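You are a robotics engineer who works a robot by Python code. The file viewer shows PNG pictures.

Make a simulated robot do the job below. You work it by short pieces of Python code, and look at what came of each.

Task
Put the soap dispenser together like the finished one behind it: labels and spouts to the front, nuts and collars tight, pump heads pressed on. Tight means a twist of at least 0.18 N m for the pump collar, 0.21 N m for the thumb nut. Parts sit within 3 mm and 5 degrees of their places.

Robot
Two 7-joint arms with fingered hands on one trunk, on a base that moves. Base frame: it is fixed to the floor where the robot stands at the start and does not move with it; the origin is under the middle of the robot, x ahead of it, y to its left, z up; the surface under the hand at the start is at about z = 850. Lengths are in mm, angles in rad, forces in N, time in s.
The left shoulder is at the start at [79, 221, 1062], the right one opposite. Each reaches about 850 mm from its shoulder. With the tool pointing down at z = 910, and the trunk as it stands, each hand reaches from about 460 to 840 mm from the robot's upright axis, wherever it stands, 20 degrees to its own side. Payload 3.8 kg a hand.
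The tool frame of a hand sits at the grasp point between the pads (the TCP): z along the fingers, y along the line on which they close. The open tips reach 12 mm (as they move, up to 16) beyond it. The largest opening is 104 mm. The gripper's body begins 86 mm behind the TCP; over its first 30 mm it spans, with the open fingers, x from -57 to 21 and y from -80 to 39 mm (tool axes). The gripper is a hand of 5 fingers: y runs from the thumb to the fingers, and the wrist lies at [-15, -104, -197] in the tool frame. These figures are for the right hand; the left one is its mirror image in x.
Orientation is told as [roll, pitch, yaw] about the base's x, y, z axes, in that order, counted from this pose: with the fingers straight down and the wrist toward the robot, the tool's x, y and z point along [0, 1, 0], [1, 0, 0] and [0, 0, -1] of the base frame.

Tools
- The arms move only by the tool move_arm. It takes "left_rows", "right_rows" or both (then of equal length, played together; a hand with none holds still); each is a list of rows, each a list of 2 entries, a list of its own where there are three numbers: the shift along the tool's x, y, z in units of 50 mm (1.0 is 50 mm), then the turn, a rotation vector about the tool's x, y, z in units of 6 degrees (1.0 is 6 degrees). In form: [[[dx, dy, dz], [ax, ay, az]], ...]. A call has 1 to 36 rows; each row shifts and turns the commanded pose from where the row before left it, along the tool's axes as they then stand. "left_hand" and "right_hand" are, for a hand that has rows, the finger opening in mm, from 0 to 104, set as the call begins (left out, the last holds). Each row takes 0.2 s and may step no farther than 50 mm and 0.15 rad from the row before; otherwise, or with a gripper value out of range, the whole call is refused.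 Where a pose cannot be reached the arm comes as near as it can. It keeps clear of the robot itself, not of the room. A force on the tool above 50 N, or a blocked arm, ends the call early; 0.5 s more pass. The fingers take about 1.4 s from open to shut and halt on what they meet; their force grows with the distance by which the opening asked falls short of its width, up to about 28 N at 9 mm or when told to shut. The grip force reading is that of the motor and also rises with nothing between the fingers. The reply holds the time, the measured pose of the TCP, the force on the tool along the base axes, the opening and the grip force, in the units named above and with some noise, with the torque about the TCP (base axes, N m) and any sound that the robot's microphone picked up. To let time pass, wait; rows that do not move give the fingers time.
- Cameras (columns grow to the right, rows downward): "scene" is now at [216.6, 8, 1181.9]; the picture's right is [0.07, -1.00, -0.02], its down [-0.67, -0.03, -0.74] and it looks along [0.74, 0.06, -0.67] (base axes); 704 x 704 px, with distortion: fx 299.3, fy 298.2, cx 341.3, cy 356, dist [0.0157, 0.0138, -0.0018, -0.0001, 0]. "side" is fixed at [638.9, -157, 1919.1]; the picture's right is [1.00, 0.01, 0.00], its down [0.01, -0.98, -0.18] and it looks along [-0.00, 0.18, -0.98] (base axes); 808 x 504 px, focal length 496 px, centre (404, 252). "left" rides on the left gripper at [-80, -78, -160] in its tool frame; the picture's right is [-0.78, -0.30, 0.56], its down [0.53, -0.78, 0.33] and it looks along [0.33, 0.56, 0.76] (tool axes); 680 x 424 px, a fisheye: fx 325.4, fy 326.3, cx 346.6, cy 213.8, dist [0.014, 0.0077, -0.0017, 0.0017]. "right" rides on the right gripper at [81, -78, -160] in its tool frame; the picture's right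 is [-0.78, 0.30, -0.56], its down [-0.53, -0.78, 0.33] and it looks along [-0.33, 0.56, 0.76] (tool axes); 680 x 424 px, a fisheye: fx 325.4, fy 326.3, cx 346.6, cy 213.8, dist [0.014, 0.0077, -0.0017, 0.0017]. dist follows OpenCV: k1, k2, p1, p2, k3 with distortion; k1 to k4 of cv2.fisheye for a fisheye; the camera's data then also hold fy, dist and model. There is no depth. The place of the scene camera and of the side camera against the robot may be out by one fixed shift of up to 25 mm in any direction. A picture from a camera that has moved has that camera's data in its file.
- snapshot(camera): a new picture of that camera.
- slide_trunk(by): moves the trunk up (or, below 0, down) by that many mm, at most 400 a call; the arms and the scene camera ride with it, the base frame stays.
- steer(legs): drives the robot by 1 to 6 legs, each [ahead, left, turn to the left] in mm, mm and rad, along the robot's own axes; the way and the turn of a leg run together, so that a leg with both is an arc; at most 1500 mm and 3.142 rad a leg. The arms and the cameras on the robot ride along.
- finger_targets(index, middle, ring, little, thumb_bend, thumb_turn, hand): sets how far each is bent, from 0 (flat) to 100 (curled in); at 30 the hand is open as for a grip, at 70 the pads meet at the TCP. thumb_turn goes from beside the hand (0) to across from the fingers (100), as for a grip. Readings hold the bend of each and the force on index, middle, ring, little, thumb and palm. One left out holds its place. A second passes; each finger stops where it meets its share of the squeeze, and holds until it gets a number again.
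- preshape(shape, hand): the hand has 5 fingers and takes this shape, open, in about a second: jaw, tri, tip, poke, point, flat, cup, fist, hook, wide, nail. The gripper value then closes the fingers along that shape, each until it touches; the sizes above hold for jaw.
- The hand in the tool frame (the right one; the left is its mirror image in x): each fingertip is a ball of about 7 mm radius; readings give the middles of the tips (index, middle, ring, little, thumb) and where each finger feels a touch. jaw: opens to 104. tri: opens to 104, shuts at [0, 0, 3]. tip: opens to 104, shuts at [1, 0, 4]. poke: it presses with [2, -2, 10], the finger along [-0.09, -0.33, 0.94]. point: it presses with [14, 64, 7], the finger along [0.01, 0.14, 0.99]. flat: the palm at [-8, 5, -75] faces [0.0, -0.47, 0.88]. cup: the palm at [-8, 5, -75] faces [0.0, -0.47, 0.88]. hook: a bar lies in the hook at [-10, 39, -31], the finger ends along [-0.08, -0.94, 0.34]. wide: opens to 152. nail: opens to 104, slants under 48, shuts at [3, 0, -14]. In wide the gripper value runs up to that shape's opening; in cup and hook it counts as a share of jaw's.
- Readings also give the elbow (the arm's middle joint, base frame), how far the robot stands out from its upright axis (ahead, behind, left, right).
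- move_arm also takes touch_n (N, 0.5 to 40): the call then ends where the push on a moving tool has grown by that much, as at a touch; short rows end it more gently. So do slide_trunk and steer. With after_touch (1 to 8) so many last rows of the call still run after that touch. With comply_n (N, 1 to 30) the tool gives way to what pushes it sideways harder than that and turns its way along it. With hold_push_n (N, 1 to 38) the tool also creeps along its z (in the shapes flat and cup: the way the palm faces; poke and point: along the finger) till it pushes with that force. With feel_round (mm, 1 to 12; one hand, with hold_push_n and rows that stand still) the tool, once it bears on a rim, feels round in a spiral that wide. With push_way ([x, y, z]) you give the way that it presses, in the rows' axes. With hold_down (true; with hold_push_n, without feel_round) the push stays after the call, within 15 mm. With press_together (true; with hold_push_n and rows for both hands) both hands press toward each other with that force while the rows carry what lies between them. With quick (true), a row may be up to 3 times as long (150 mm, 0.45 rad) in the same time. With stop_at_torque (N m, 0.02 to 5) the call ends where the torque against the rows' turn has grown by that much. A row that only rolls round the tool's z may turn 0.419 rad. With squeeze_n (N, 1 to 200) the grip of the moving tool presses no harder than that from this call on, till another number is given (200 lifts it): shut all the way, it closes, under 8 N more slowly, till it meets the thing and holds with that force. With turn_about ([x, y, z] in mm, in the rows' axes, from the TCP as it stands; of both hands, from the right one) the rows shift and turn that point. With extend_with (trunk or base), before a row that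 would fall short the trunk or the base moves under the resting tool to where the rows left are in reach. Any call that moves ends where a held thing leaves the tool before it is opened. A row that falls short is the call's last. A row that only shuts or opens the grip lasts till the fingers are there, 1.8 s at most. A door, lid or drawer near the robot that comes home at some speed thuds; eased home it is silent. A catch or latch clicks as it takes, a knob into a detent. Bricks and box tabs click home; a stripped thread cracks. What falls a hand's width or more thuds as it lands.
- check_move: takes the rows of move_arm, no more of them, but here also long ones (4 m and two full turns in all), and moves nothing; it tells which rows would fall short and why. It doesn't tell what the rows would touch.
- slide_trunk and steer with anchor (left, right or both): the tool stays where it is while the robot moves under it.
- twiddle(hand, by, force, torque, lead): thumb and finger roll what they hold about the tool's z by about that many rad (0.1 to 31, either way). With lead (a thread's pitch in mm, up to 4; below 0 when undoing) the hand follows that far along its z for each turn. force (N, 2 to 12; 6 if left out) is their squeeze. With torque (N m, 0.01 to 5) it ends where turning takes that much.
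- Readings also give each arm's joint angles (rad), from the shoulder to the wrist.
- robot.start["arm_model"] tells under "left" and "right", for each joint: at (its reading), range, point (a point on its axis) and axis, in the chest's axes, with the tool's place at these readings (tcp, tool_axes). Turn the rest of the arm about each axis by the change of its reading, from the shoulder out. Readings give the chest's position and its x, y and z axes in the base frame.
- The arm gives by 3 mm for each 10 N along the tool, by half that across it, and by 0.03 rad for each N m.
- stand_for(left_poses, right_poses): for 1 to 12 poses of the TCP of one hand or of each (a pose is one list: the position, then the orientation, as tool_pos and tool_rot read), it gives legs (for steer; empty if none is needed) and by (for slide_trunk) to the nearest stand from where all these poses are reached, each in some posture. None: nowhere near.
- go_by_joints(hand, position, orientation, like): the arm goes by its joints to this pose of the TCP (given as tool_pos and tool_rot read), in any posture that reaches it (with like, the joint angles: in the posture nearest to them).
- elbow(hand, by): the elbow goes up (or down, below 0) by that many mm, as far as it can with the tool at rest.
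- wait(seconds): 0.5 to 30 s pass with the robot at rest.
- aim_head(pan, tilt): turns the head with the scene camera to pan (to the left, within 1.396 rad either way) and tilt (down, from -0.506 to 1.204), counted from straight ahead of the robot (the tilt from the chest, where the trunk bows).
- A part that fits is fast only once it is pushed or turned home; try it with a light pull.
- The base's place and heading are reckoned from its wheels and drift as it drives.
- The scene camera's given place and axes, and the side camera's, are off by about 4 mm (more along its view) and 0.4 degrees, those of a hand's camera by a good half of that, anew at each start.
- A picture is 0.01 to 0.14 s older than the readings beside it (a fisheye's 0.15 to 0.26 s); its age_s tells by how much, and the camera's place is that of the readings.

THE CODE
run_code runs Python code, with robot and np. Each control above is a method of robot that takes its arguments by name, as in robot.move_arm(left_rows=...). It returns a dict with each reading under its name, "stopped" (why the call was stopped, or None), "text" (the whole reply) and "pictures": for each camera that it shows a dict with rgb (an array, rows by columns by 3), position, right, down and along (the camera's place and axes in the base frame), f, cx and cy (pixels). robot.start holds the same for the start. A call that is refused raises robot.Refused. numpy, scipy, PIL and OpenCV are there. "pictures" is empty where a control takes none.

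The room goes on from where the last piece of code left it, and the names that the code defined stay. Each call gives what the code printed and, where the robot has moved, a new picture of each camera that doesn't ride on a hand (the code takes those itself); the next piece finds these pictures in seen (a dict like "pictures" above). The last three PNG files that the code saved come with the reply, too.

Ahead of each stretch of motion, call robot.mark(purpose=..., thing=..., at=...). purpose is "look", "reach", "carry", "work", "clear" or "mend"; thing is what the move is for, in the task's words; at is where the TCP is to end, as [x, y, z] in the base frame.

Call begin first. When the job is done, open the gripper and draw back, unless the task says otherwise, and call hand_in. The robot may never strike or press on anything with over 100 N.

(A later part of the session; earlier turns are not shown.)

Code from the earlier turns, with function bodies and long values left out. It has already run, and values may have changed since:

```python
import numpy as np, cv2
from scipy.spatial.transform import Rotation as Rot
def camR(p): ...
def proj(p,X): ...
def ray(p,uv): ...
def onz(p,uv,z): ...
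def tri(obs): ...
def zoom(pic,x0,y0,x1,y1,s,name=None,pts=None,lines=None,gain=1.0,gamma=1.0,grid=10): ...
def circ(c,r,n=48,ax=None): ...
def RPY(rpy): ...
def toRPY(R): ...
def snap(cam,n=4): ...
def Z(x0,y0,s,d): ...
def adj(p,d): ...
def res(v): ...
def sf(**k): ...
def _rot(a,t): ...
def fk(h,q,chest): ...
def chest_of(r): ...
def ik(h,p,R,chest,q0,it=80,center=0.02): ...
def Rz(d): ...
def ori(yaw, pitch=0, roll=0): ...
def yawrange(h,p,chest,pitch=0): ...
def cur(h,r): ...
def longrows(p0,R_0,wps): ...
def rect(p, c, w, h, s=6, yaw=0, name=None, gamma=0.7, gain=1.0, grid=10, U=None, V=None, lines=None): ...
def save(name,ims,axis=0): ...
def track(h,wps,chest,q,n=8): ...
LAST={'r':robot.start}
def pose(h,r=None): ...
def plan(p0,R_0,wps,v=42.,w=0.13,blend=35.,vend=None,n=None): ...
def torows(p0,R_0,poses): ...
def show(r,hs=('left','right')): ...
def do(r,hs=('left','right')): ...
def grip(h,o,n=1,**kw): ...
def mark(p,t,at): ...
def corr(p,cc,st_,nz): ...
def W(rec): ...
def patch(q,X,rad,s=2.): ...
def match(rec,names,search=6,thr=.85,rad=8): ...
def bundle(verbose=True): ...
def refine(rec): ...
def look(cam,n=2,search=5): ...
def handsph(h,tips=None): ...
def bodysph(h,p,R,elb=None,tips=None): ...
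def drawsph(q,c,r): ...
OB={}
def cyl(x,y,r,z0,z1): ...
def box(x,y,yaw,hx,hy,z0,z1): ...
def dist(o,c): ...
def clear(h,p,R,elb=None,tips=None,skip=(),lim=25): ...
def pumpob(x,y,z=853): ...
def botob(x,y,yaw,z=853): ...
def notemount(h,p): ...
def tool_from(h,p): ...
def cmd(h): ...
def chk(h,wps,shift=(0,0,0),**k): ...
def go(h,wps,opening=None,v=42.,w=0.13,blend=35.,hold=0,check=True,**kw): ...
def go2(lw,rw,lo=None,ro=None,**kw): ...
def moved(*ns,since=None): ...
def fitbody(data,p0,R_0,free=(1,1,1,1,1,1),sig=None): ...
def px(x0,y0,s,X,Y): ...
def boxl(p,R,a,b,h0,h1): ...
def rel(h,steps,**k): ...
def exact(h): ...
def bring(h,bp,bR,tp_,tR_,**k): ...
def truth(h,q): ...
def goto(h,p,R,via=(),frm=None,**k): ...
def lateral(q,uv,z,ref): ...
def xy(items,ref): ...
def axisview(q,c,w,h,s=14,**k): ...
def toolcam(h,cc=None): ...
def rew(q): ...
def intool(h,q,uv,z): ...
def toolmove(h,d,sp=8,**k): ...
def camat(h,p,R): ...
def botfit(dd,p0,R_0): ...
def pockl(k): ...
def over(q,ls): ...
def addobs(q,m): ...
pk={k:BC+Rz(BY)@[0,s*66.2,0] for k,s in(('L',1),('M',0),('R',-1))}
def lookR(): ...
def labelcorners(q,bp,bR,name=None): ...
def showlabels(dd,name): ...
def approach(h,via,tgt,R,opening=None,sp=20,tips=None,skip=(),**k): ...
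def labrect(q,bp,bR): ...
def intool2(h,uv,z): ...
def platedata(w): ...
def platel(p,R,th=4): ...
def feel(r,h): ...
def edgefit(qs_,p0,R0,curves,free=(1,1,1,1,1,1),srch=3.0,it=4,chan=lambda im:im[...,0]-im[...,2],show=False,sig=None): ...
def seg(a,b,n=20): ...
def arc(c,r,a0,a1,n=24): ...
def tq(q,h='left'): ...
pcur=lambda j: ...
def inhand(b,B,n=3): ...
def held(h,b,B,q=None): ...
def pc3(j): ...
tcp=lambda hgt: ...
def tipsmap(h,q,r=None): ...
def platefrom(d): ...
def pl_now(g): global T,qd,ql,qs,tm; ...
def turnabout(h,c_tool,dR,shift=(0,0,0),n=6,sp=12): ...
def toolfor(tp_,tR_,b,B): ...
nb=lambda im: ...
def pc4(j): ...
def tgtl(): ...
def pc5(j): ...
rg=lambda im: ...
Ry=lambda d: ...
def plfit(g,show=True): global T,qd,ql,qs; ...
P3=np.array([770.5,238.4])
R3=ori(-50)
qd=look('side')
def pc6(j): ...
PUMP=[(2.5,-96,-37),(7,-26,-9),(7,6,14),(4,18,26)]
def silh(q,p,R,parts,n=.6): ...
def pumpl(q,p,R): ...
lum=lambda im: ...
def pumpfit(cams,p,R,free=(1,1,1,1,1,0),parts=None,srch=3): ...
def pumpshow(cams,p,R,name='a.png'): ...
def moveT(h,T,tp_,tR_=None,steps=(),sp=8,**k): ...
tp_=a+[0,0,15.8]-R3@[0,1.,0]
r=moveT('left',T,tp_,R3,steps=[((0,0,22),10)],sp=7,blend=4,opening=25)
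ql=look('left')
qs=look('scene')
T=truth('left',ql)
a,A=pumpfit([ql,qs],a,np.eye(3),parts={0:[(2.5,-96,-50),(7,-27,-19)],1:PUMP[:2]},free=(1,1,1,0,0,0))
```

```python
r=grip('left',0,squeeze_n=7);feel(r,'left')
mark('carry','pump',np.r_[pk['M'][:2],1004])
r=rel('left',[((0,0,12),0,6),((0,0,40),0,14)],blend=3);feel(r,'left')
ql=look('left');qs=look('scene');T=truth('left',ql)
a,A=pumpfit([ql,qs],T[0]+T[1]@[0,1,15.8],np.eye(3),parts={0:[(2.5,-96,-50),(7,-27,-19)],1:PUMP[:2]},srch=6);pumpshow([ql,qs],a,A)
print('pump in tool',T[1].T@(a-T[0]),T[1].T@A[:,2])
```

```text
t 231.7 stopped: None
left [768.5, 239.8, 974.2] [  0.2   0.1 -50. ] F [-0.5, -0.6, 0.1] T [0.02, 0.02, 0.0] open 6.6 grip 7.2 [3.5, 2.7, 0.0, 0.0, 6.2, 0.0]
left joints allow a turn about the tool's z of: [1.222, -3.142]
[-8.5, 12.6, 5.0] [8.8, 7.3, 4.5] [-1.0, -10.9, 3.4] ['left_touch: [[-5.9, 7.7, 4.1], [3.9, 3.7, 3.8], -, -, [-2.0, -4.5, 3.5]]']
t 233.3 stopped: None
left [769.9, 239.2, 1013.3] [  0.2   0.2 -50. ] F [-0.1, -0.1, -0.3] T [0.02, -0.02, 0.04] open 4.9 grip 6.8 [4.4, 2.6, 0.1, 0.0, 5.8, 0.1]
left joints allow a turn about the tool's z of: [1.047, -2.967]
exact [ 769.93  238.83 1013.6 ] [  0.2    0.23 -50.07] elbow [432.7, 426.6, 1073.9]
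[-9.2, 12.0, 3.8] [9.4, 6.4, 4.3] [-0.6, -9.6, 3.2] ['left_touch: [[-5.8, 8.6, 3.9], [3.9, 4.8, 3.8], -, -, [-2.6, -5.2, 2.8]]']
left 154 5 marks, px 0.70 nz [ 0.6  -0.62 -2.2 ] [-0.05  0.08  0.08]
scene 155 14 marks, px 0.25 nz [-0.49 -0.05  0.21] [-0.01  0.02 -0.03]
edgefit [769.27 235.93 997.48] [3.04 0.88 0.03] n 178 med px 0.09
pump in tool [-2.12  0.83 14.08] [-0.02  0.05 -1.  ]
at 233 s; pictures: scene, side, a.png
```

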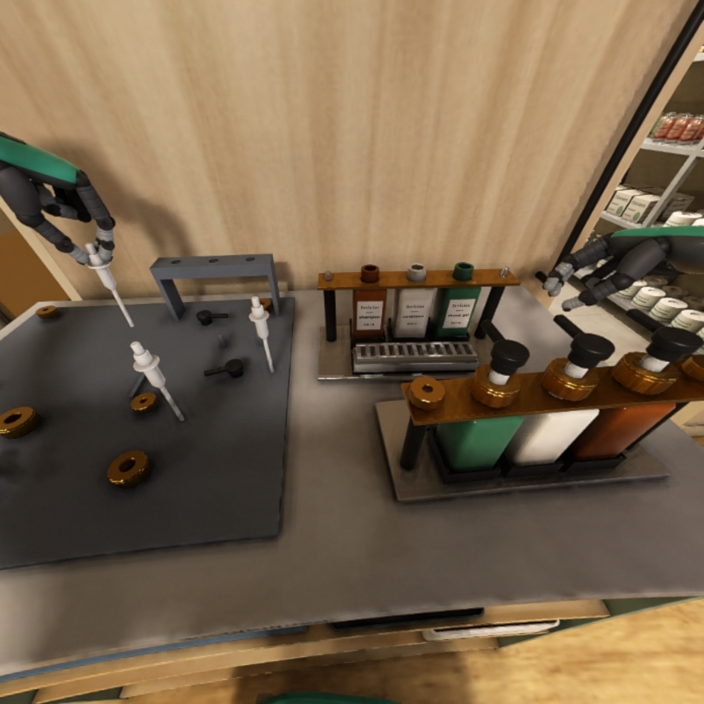

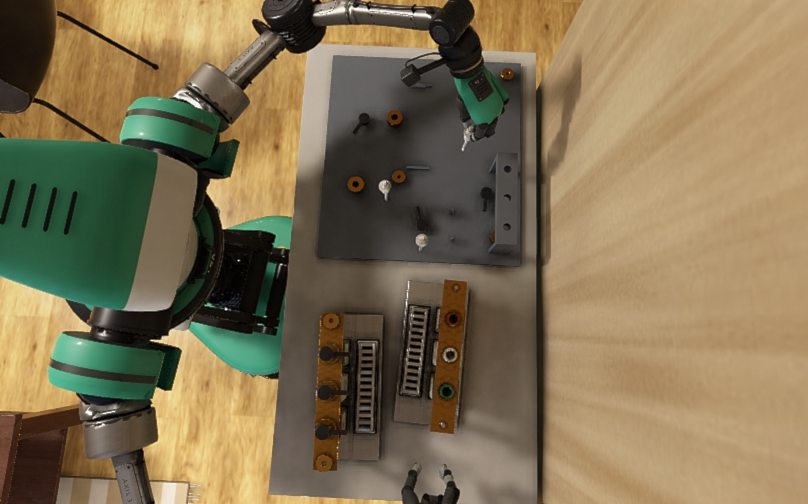

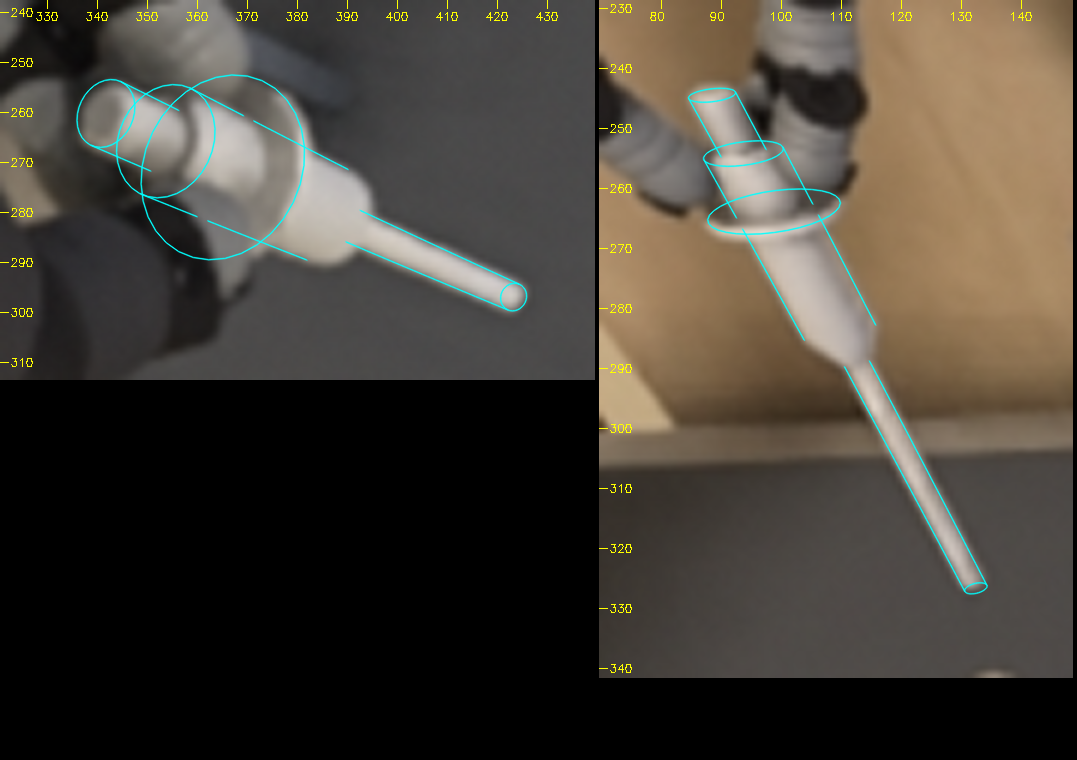

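```python
def plumb(Rt,axis_tool):
    """smallest turn of the tool pose Rt that makes a held axis vertical"""
    v=Rt@axis_tool;c=np.cross(v,[0,0,1.]);return Rot.from_rotvec(c/np.linalg.norm(c)*np.arcsin(np.linalg.norm(c))).as_matrix()@Rt
def inh(T,a,A): return T[1].T@(a-T[0]),T[1].T@A[:,2]
bt,at=inh(T,a,A)
NK={'L':np.array([736.2,-126.15]),'M':np.array([729.4,-192.0]),'R':np.array([722.6,-257.85])}
Rf=plumb(ori(-62),at);pf=np.r_[NK['M'],1098]-Rf@bt
wp=[((768,225,1085),None,30),((748,20,1128),Rf),(pf+[0,25,12],Rf)]
print(chk('left',wp+[(pf,Rf)]))
r=goto('left',pf,Rf,via=wp,sp=12,v=40);feel(r,'left')
def pumpnow(h,bt,at,neck,parts=None):
    global ql,qs,qd,T
    ql=look(h);qs=look('scene');T=truth(h,ql)
    v=T[1]@at;c=np.cross([0,0,1.],v);A0=Rot.from_rotvec(c).as_matrix()
    a,A=pumpfit([ql,qs],T[0]+T[1]@bt,A0,parts=parts or {0:[(2.5,-96,-50),(7,-27,-19)],1:PUMP[:2]},srch=4)
    ims=[]
    for q in(ql,qs):
        L=over(q,pumpl(q,a,A)+[circ(np.r_[neck,988],12,32),circ(np.r_[neck,988],8.3,32)]);b=np.concatenate(L);lo=np.maximum(np.floor(b.min(0)-14).astype(int),0);hi=np.ceil(b.max(0)+14).astype(int)
        s=max(2,min(9,int(750/max(hi-lo))));im=np.array(zoom(q,lo[0],lo[1],hi[0],hi[1],s,lines=L));pad=np.zeros((760,im.shape[1],3),np.uint8);pad[:min(760,len(im))]=im[:760];ims.append(pad)
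    save('a.png',ims,1)
    print('flange - neck',a-np.r_[neck,988],'tip - neck',a-100*A[:,2]-np.r_[neck,988]);return a,A
a,A=pumpnow('left',bt,at,NK['M'])
```

```text
every row is in reach | 
t 237.0 stopped: None
left [729.3, -187.8, 1107.8] [ -1.1  -2.7 -62.1] F [0.0, 0.2, 0.0] T [-0.02, 0.0, -0.02] open 3.4 grip 4.9 [4.4, 1.5, 0.0, 0.1, 4.1, 0.0]
left joints allow a turn about the tool's z of: [0.349, -1.571]
exact [ 729.36 -188.19 1107.71] [ -1.14  -2.65 -62.08] elbow [513.4, 157.8, 1151.2]
[-9.2, 12.0, 3.8] [9.6, 4.6, 3.9] [-0.6, -9.6, 3.2] ['left_touch: [[-6.4, 8.1, 5.5], [4.1, 4.4, 5.1], -, -, [-1.6, -5.1, 4.9]]']
left 156 4 marks, px 0.27 nz [-0.47  1.22 -0.4 ] [0.09 0.04 0.06]
scene 157 14 marks, px 0.23 nz [-0.16 -0.02 -0.22] [ 0.02 -0.02 -0.03]
edgefit [ 725.34 -189.12 1092.26] [-1.05  0.74  0.  ] n 145 med px 0.46
flange - neck [ -4.06   2.88 104.26] tip - neck [-5.35  1.05  4.29]
at 237 s; pictures: scene, side, a.png
```

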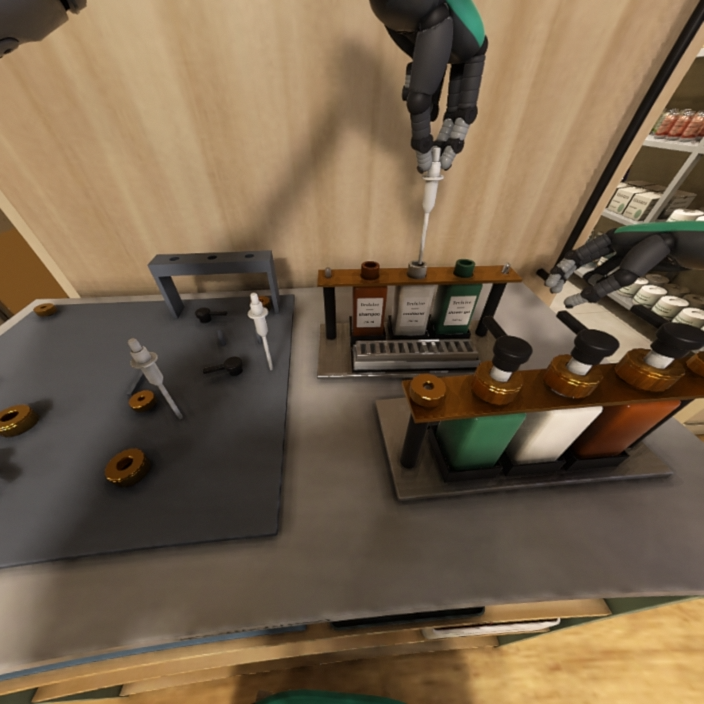

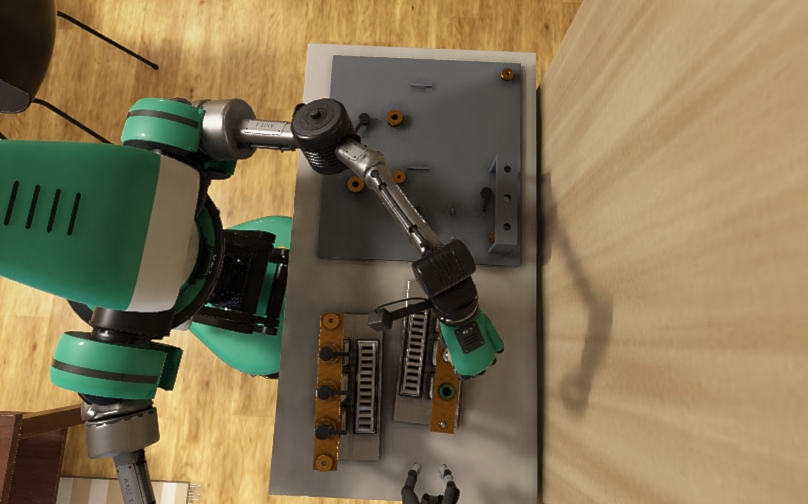

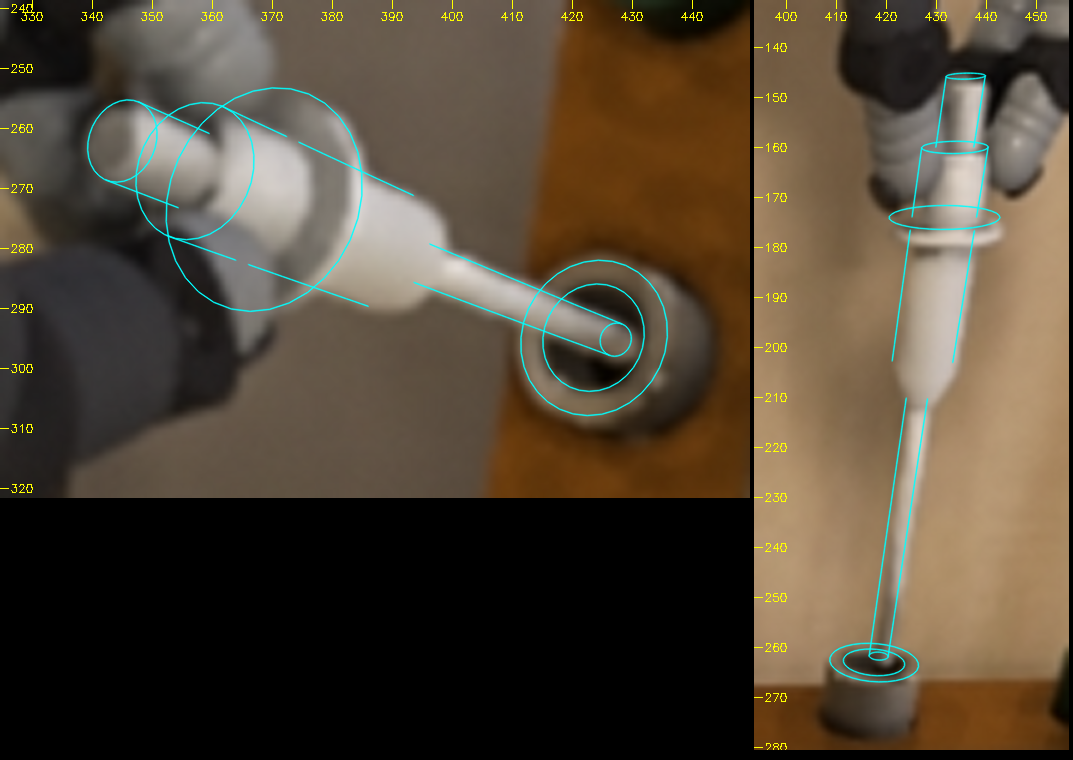

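```python
a,A=pumpfit([ql,qs],a+[1,-1.5,-3],np.eye(3),parts={0:[(2.5,-96,-50),(7,-27,-19)],1:PUMP[:2]},srch=2.5)
print(a-np.r_[NK['M'],988],a-100*A[:,2]-np.r_[NK['M'],988])
bt,at=inh(T,a,A)
d=np.r_[NK['M'],988]-(a-70*A[:,2]);d[2]=0;print(d)
r=rel('left',[(d+[0,0,-1],0,4),(d+[0,0,-14],0,5),(d+[0,0,-60],0,12)],blend=2);feel(r,'left')
a,A=pumpnow('left',bt,at,NK['M'],parts={0:[(7,-27,-19),(4,21,27)],1:PUMP[1:2]})
```

```text
edgefit [ 722.84 -189.92 1091.08] [-1.43 -3.53  0.04] n 156 med px 0.51
[ -6.56   2.08 103.08] [-0.4  -0.41  3.3 ]
[ 2.25 -0.33  0.  ]
t 239.0 stopped: None
left [729.1, -188.7, 1049.4] [ -1.   -2.7 -62.1] F [1.2, 1.0, -0.8] T [0.02, 0.01, 0.02] open 4.2 grip 4.4 [4.5, 1.3, 0.0, 0.0, 4.1, 0.0]
left joints allow a turn about the tool's z of: [0.524, -1.745]
exact [ 730.13 -188.91 1049.02] [ -1.03  -2.72 -62.04] elbow [526.6, 178.4, 1126.6]
[-9.2, 12.0, 3.8] [9.6, 4.6, 3.9] [-0.6, -9.6, 3.2] ['left_touch: [[-5.5, 7.0, 5.3], [3.6, 4.5, 5.3], -, -, [-1.7, -5.0, 5.0]]']
left 158 4 marks, px 0.31 nz [-1.93 -0.1   1.61] [-0.05  0.12  0.02]
scene 159 14 marks, px 0.47 nz [-0.27 -0.11 -0.19] [ 0.02 -0.02 -0.01]
edgefit [ 727.54 -192.   1031.13] [-2.11 -2.05  0.08] n 55 med px 0.38
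flange - neck [-1.86 -0.   43.13] tip - neck [  1.72  -3.68 -56.73]
at 239 s; pictures: scene, side, a.png
```

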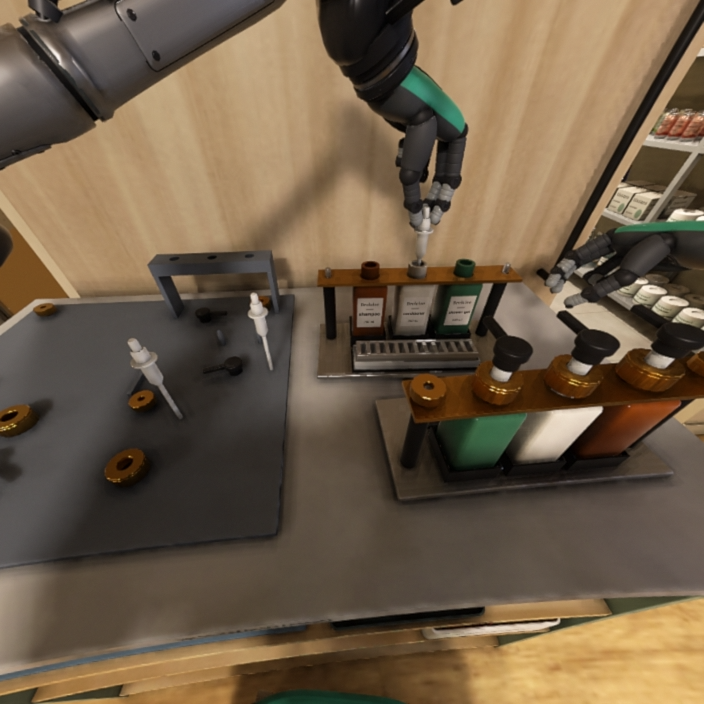

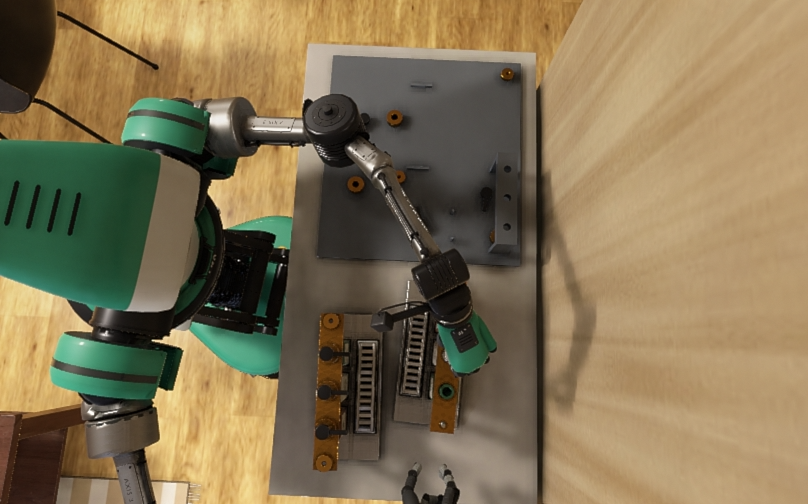

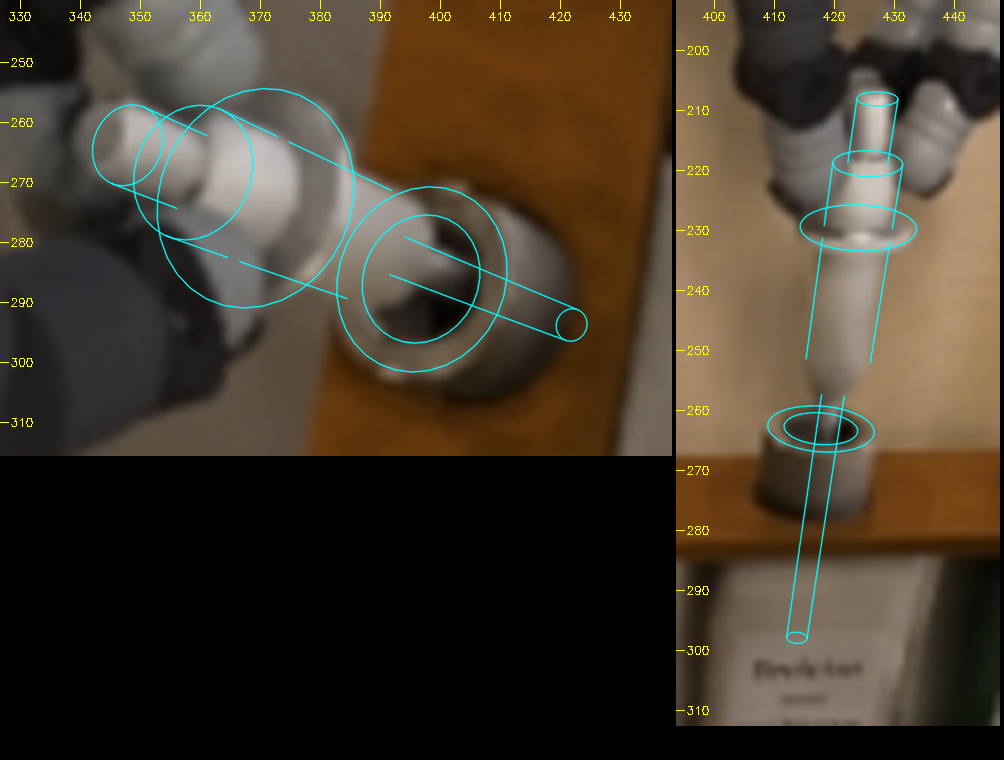

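```python
r=rel('left',[((0.6,1.0,-8),0,5),((0.8,.6,-36),0,6),((0.8,.6,-47),0,2.5)],touch_n=3,blend=1);feel(r,'left')
ql=look('left');qs=look('scene');T=truth('left',ql);print(T[0])
Lp=lambda q,n:over(q,pumpl(q,np.r_[NK[n],988],np.eye(3)))
save('a.png',[zoom(ql,320,230,420,320,8,lines=Lp(ql,'M')),zoom(qs,380,215,460,305,8,lines=Lp(qs,'M'))],1)
```

```text
t 242.4 stopped: stopped in row 13 (left hand): the force on the tool changed by as much as was asked; the commanded pose now lies on the row's line, as far along as the tool got
left [730.9, -188.2, 1004.1] [ -1.   -2.7 -62.2] F [-0.1, 0.6, 2.1] T [-0.03, -0.01, -0.01] open 3.6 grip 5.7 [5.4, 2.2, 0.0, 0.1, 5.2, 0.0]
left joints allow a turn about the tool's z of: [0.698, -1.745] | stopped in row 13 (left hand): the force on the tool changed by as much as was asked; the commanded pose now lies on the row's line, as far along as the tool got
exact [ 731.38 -188.98 1004.14] [ -1.03  -2.7  -62.15] elbow [531.6, 188.2, 1099.4]
[-8.0, 12.3, 4.0] [9.6, 4.6, 3.9] [-0.6, -9.6, 3.2] ['left_touch: [[-5.4, 8.8, 4.6], [4.0, 4.7, 5.5], -, -, [-0.6, -4.4, 4.1]]']
left 160 4 marks, px 0.39 nz [-0.82  0.45 -0.7 ] [0.06 0.04 0.04]
scene 161 13 marks, px 0.48 nz [-0.51 -0.25 -0.11] [ 0.03 -0.03 -0.01]
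[ 730.95 -189.06 1003.37]
at 242 s; pictures: scene, side, a.png
```

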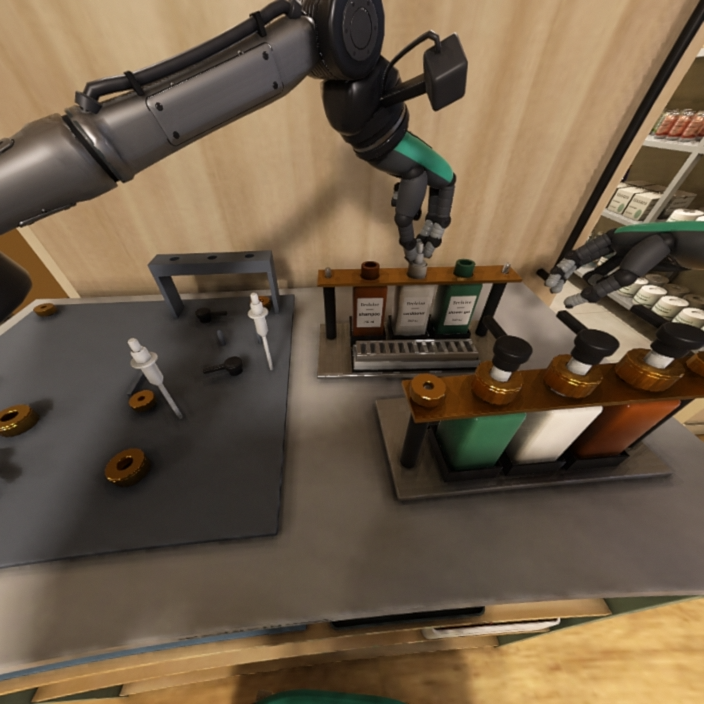

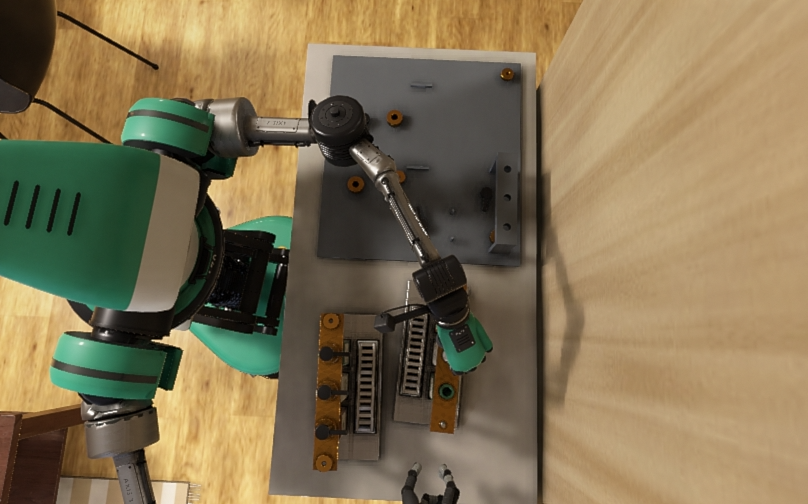

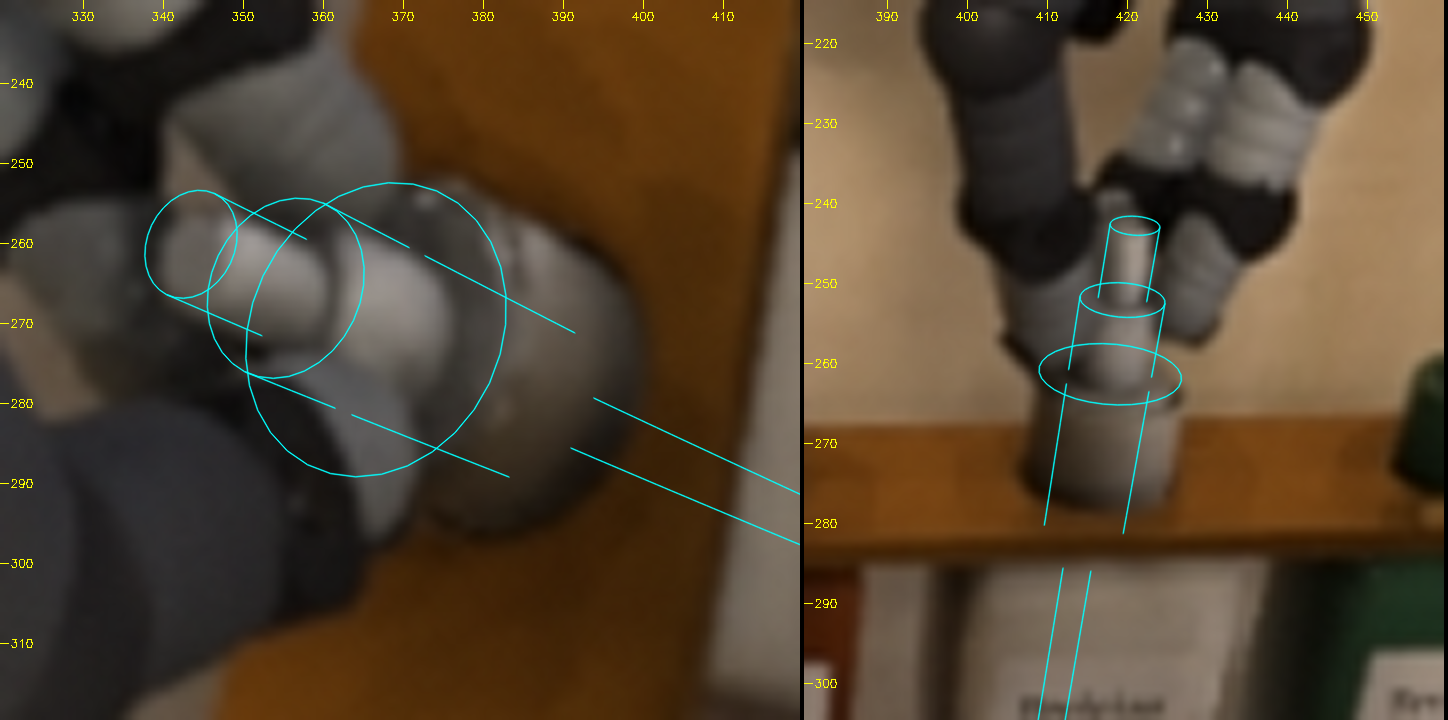

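```python
def setob(n,xy): OB[n]=[cyl(xy[0],xy[1],12.5,970,992),cyl(xy[0],xy[1],7.5,990,1004),cyl(xy[0],xy[1],4.5,1003,1017)]
OB.pop('pump3');setob('pM',NK['M']);OB['plate']=[box(729.4,-192,-5.9,22,140,966,973)]
moved('p3top','p3tip')
P1=np.array([603.9,137.1]);R1=ori(-50)
mark('clear','pump',(731,-189,1050))
r=rel('left',[((0,0,16),0,8)],opening=26)
mark('reach','pump',np.r_[P1,974])
e=exact('left');dmap=np.array([-.3,-.3,0])
r=goto('left',np.r_[P1,1012]-R1@[1,1.5,0],R1,via=[((731,-185,1058),None,25),((618,105,1052),R1)],sp=16)
ql=look('left');qs=look('scene');T=truth('left',ql);print(T[0])
a,A=pumpfit([ql,qs],np.r_[P1,959],np.eye(3),parts={0:[(2.5,-96,-50),(7,-27,-19),(4,21,27)]},free=(1,1,1,0,0,0));pumpshow([ql,qs],a,A)
save('b.png',[zoom(qs,300,230,540,320,6)])
```

```text
t 243.7 stopped: None
left [730.5, -189.6, 1019.5] [ -1.   -2.8 -62.2] F [0.9, -0.2, 0.3] T [0.01, 0.0, -0.04] open 24.2 grip 0.1 [0.0, 0.0, 0.0, 0.0, 0.0, 0.0]
left joints allow a turn about the tool's z of: [0.698, -1.745]
exact [ 730.9  -189.23 1018.73] [ -1.02  -2.8  -62.15] elbow [528.9, 185.8, 1108.3]
t 247.0 stopped: None
left [600.4, 137.9, 1011.0] [  0.   -0.2 -50. ] F [-0.4, -0.1, -0.6] T [0.02, -0.03, 0.03] open 25.7 grip 0.1 [0.0, 0.0, 0.1, 0.0, 0.1, 0.0]
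left joints allow a turn about the tool's z of: [2.967, -2.967]
exact [ 601.69  138.27 1010.96] [  0.05  -0.19 -49.91] elbow [366.9, 467.5, 1075.4]
left 162 4 marks, px 0.57 nz [-0.75 -1.4   0.59] [-0.09  0.02 -0.01]
scene 163 13 marks, px 0.46 nz [-0.28 -0.19  0.03] [ 0.01 -0.01 -0.01]
[ 602.17  136.97 1011.48]
edgefit [603.45 136.79 958.81] [0. 0. 0.] n 218 med px 0.12
at 247 s; pictures: scene, side, a.png, b.png
```

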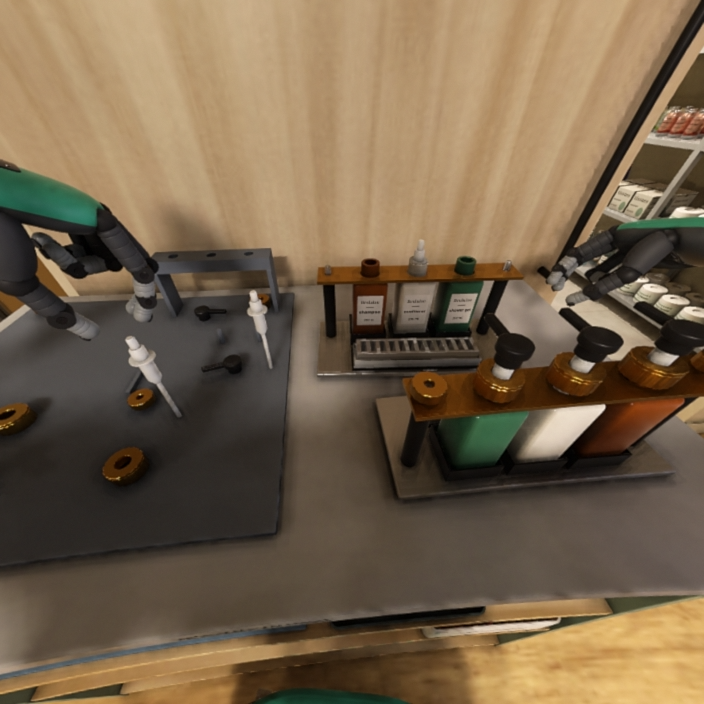

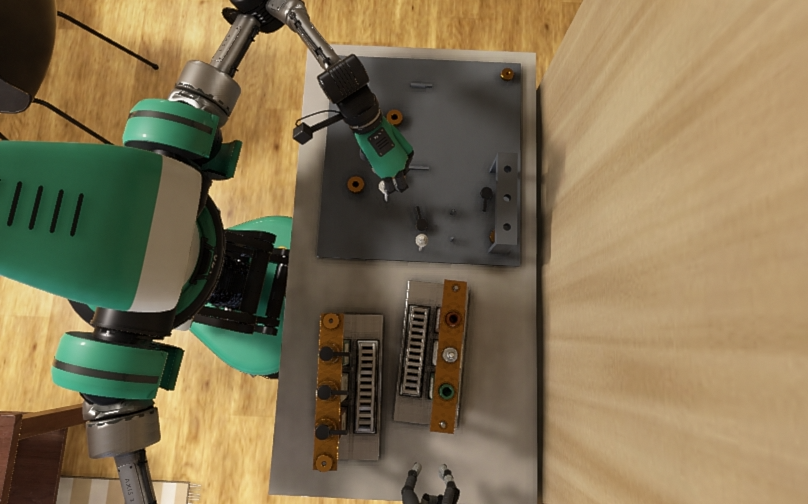

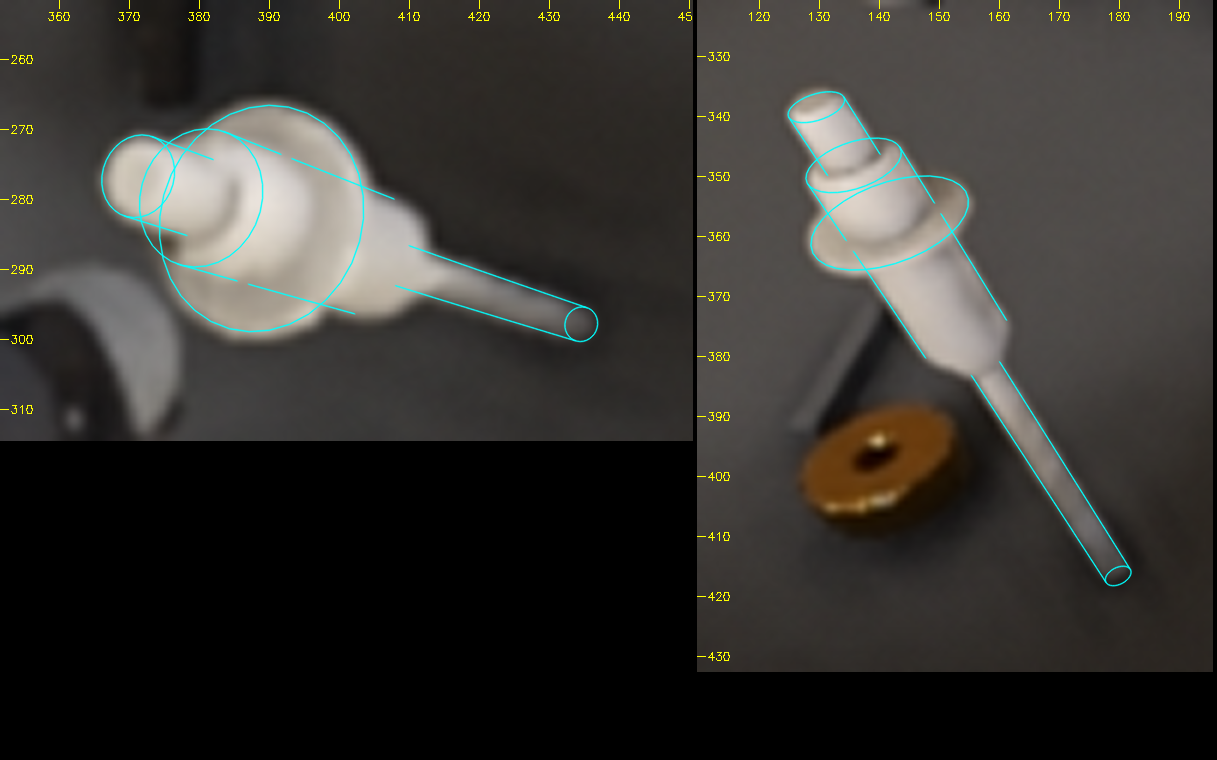

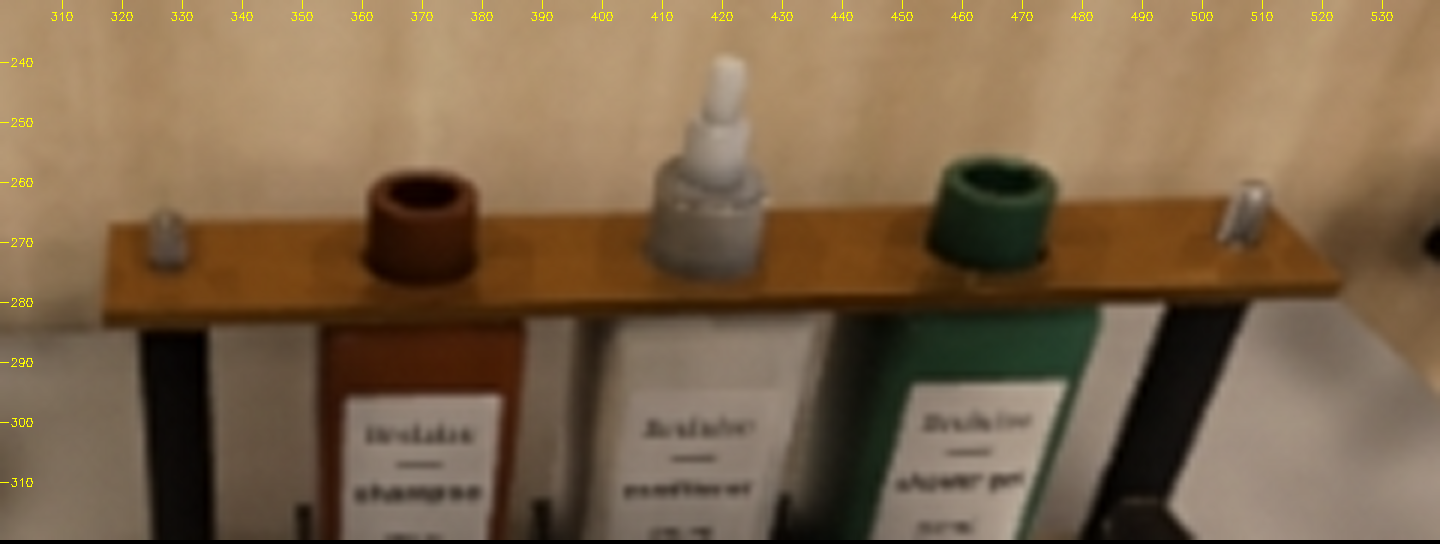

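```python
def pickpump(h,a,Rg,T,off=(0.8,1.2,0)):
    global ql,qs
    r=moveT(h,T,a+[0,0,15.8]-Rg@np.array(off,float),Rg,steps=[((0,0,22),10)],sp=7,blend=4)
    ql=look(h);qs=look('scene');T=truth(h,ql)
    a,A=pumpfit([ql,qs],a,np.eye(3),parts={0:[(2.5,-96,-50),(7,-27,-19)],1:PUMP[:2]},free=(1,1,1,0,0,0))
    e=T[1].T@(a+[0,0,12]-T[0]);print('pump in tool',e)
    if abs(e[0]-off[0])>2.2 or abs(e[1]-off[1])>3 or abs(e[2]-3.8)>2: pumpshow([ql,qs],a,A);raise Exception('off centre')
    r=grip(h,0,squeeze_n=6);feel(r,h)
    if r[h+'_opening']<2 or r[h+'_grasp_force']<3: raise Exception('no hold')
    return a
a=pickpump('left',a,R1,T)
mark('carry','pump',np.r_[NK['L'],1004])
r=rel('left',[((0,0,12),0,6),((0,0,40),0,14)],blend=3);feel(r,'left')
ql=look('left');qs=look('scene');T=truth('left',ql)
a,A=pumpfit([ql,qs],T[0]+T[1]@[0,1,15.8],np.eye(3),parts={0:[(2.5,-96,-50),(7,-27,-19)],1:PUMP[:2]},srch=6);pumpshow([ql,qs],a,A)
bt,at=inh(T,a,A);print(bt,at)
```

```text
t 248.7 stopped: None
left [602.5, 137.4, 972.2] [  0.   -0.1 -49.7] F [-0.1, -0.1, 0.0] T [0.03, 0.02, -0.02] open 25.7 grip 0.0 [0.0, 0.0, 0.0, 0.0, 0.0, 0.0]
left joints allow a turn about the tool's z of: [3.142, -2.967]
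exact [602.73 137.29 972.39] [ -0.02  -0.06 -49.77] elbow [351.0, 474.3, 1066.5]
left 164 7 marks, px 0.19 nz [-0.07  0.67  1.64] [-0.01 -0.03  0.03]
scene 165 13 marks, px 0.49 nz [-0.27 -0.27  0.13] [ 0.01  0.   -0.01]
edgefit [603.12 136.52 959.24] [0. 0. 0.] n 191 med px 0.11
pump in tool [-0.77  1.12  3.05]
t 250.2 stopped: None
left [602.4, 137.2, 972.4] [  0.   -0.1 -49.7] F [0.8, 0.3, -1.3] T [-0.01, 0.03, 0.0] open 6.7 grip 6.4 [3.5, 2.8, 0.0, 0.0, 5.9, 0.0]
left joints allow a turn about the tool's z of: [3.142, -2.967]
[-8.8, 11.2, 3.4] [7.6, 9.5, 3.4] [0.2, -9.3, 3.0] ['left_touch: [[-5.7, 6.8, 3.6], [5.6, 7.3, 3.7], -, -, [-1.0, -5.5, 3.0]]']
t 251.9 stopped: None
left [601.4, 137.8, 1013.4] [ -0.3   0.2 -50. ] F [0.1, 0.0, -0.5] T [0.01, 0.0, 0.0] open 5.3 grip 5.6 [3.5, 2.8, 0.0, 0.0, 6.0, 0.1]
left joints allow a turn about the tool's z of: [2.967, -2.967]
exact [ 601.17  137.85 1013.99] [ -0.39   0.27 -49.94] elbow [369.9, 470.7, 1074.1]
[-8.8, 11.2, 3.4] [7.6, 9.5, 3.4] [0.2, -9.3, 3.0] ['left_touch: [[-6.0, 7.8, 4.3], [3.8, 6.3, 3.7], -, -, [-0.8, -5.1, 3.6]]']
left 166 5 marks, px 0.38 nz [ 1.59 -0.08 -1.2 ] [ 0.03 -0.04 -0.01]
scene 167 14 marks, px 0.40 nz [-0.38  0.07  0.24] [-0.01  0.01 -0.03]
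edgefit [603.27 136.71 998.44] [0.81 1.3  0.01] n 185 med px 0.08
[-0.17  1.39 15.02] [ 0.    0.02 -1.  ]
at 252 s; pictures: scene, side, a.png
```

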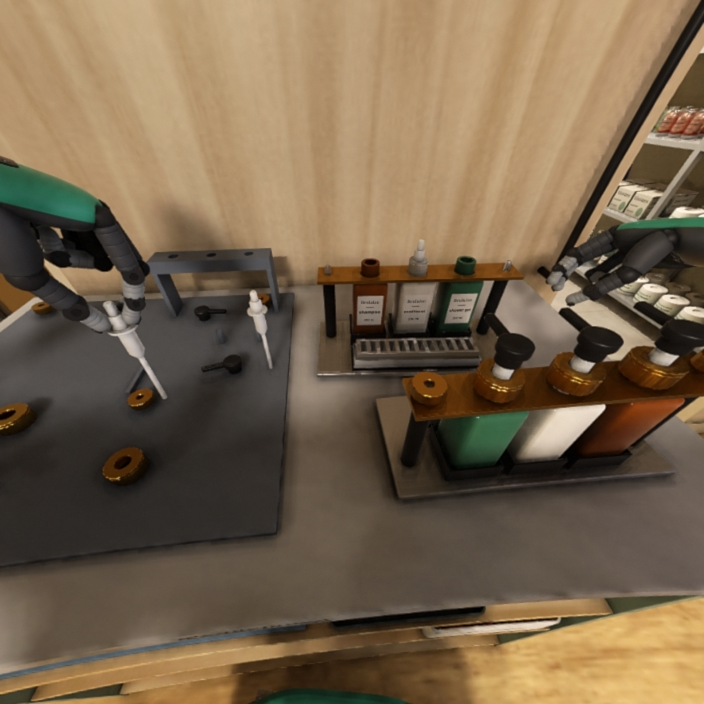

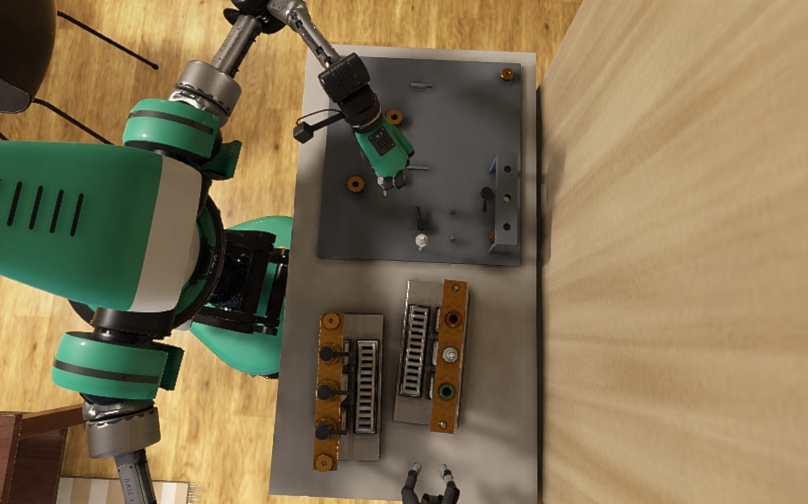

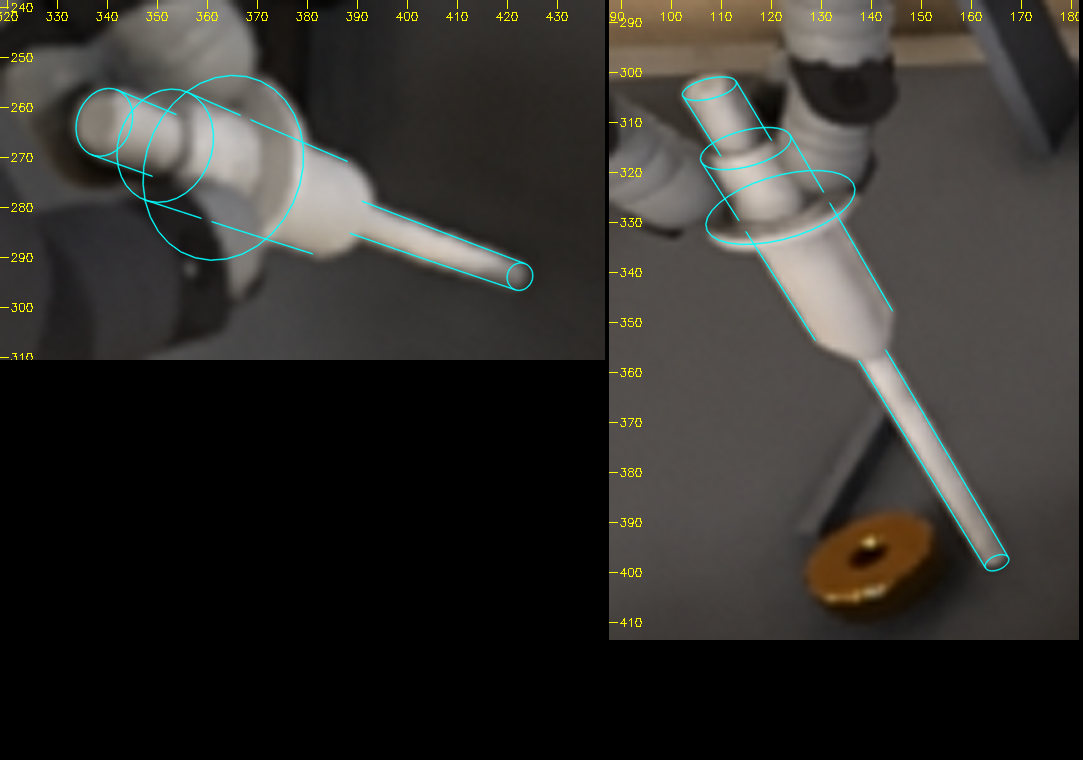

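```python
lum=lambda im:(im[...,2]-.55*im[...,0])*4
Rf=plumb(ori(-50),at);pf=np.r_[NK['L'],1102]-Rf@bt
wp=[((604,134,1105),None,30),((650,50,1136),Rf),(pf+[-10,22,14],Rf)]
r=goto('left',pf,Rf,via=wp,sp=12,v=40);feel(r,'left')
a,A=pumpnow('left',bt,at,NK['L'])
```

```text
t 255.0 stopped: None
left [737.3, -125.4, 1115.7] [  0.5  -1.1 -50. ] F [0.0, -0.9, -0.6] T [0.01, 0.01, -0.02] open 5.2 grip 6.4 [3.7, 3.0, 0.0, 0.0, 5.9, 0.1]
left joints allow a turn about the tool's z of: [0.698, -1.571]
exact [ 736.95 -125.69 1115.82] [  0.45  -1.2  -50.02] elbow [519.0, 208.8, 1152.5]
[-8.8, 11.2, 3.4] [7.6, 9.5, 3.4] [0.2, -9.3, 3.0] ['left_touch: [[-5.9, 6.9, 3.9], [4.8, 6.1, 3.4], -, -, [0.8, -4.5, 3.6]]']
left 168 6 marks, px 0.84 nz [-0.49  1.34  0.46] [ 0.11 -0.    0.03]
scene 169 14 marks, px 0.49 nz [-0.19 -0.14  0.09] [ 0.01  0.02 -0.02]
edgefit [ 731.21 -125.63 1104.19] [ 1.88 10.26  0.15] n 146 med px 0.41
flange - neck [ -4.99   0.52 116.19] tip - neck [-22.81   3.76  17.84]
at 255 s; pictures: scene, side, a.png
```

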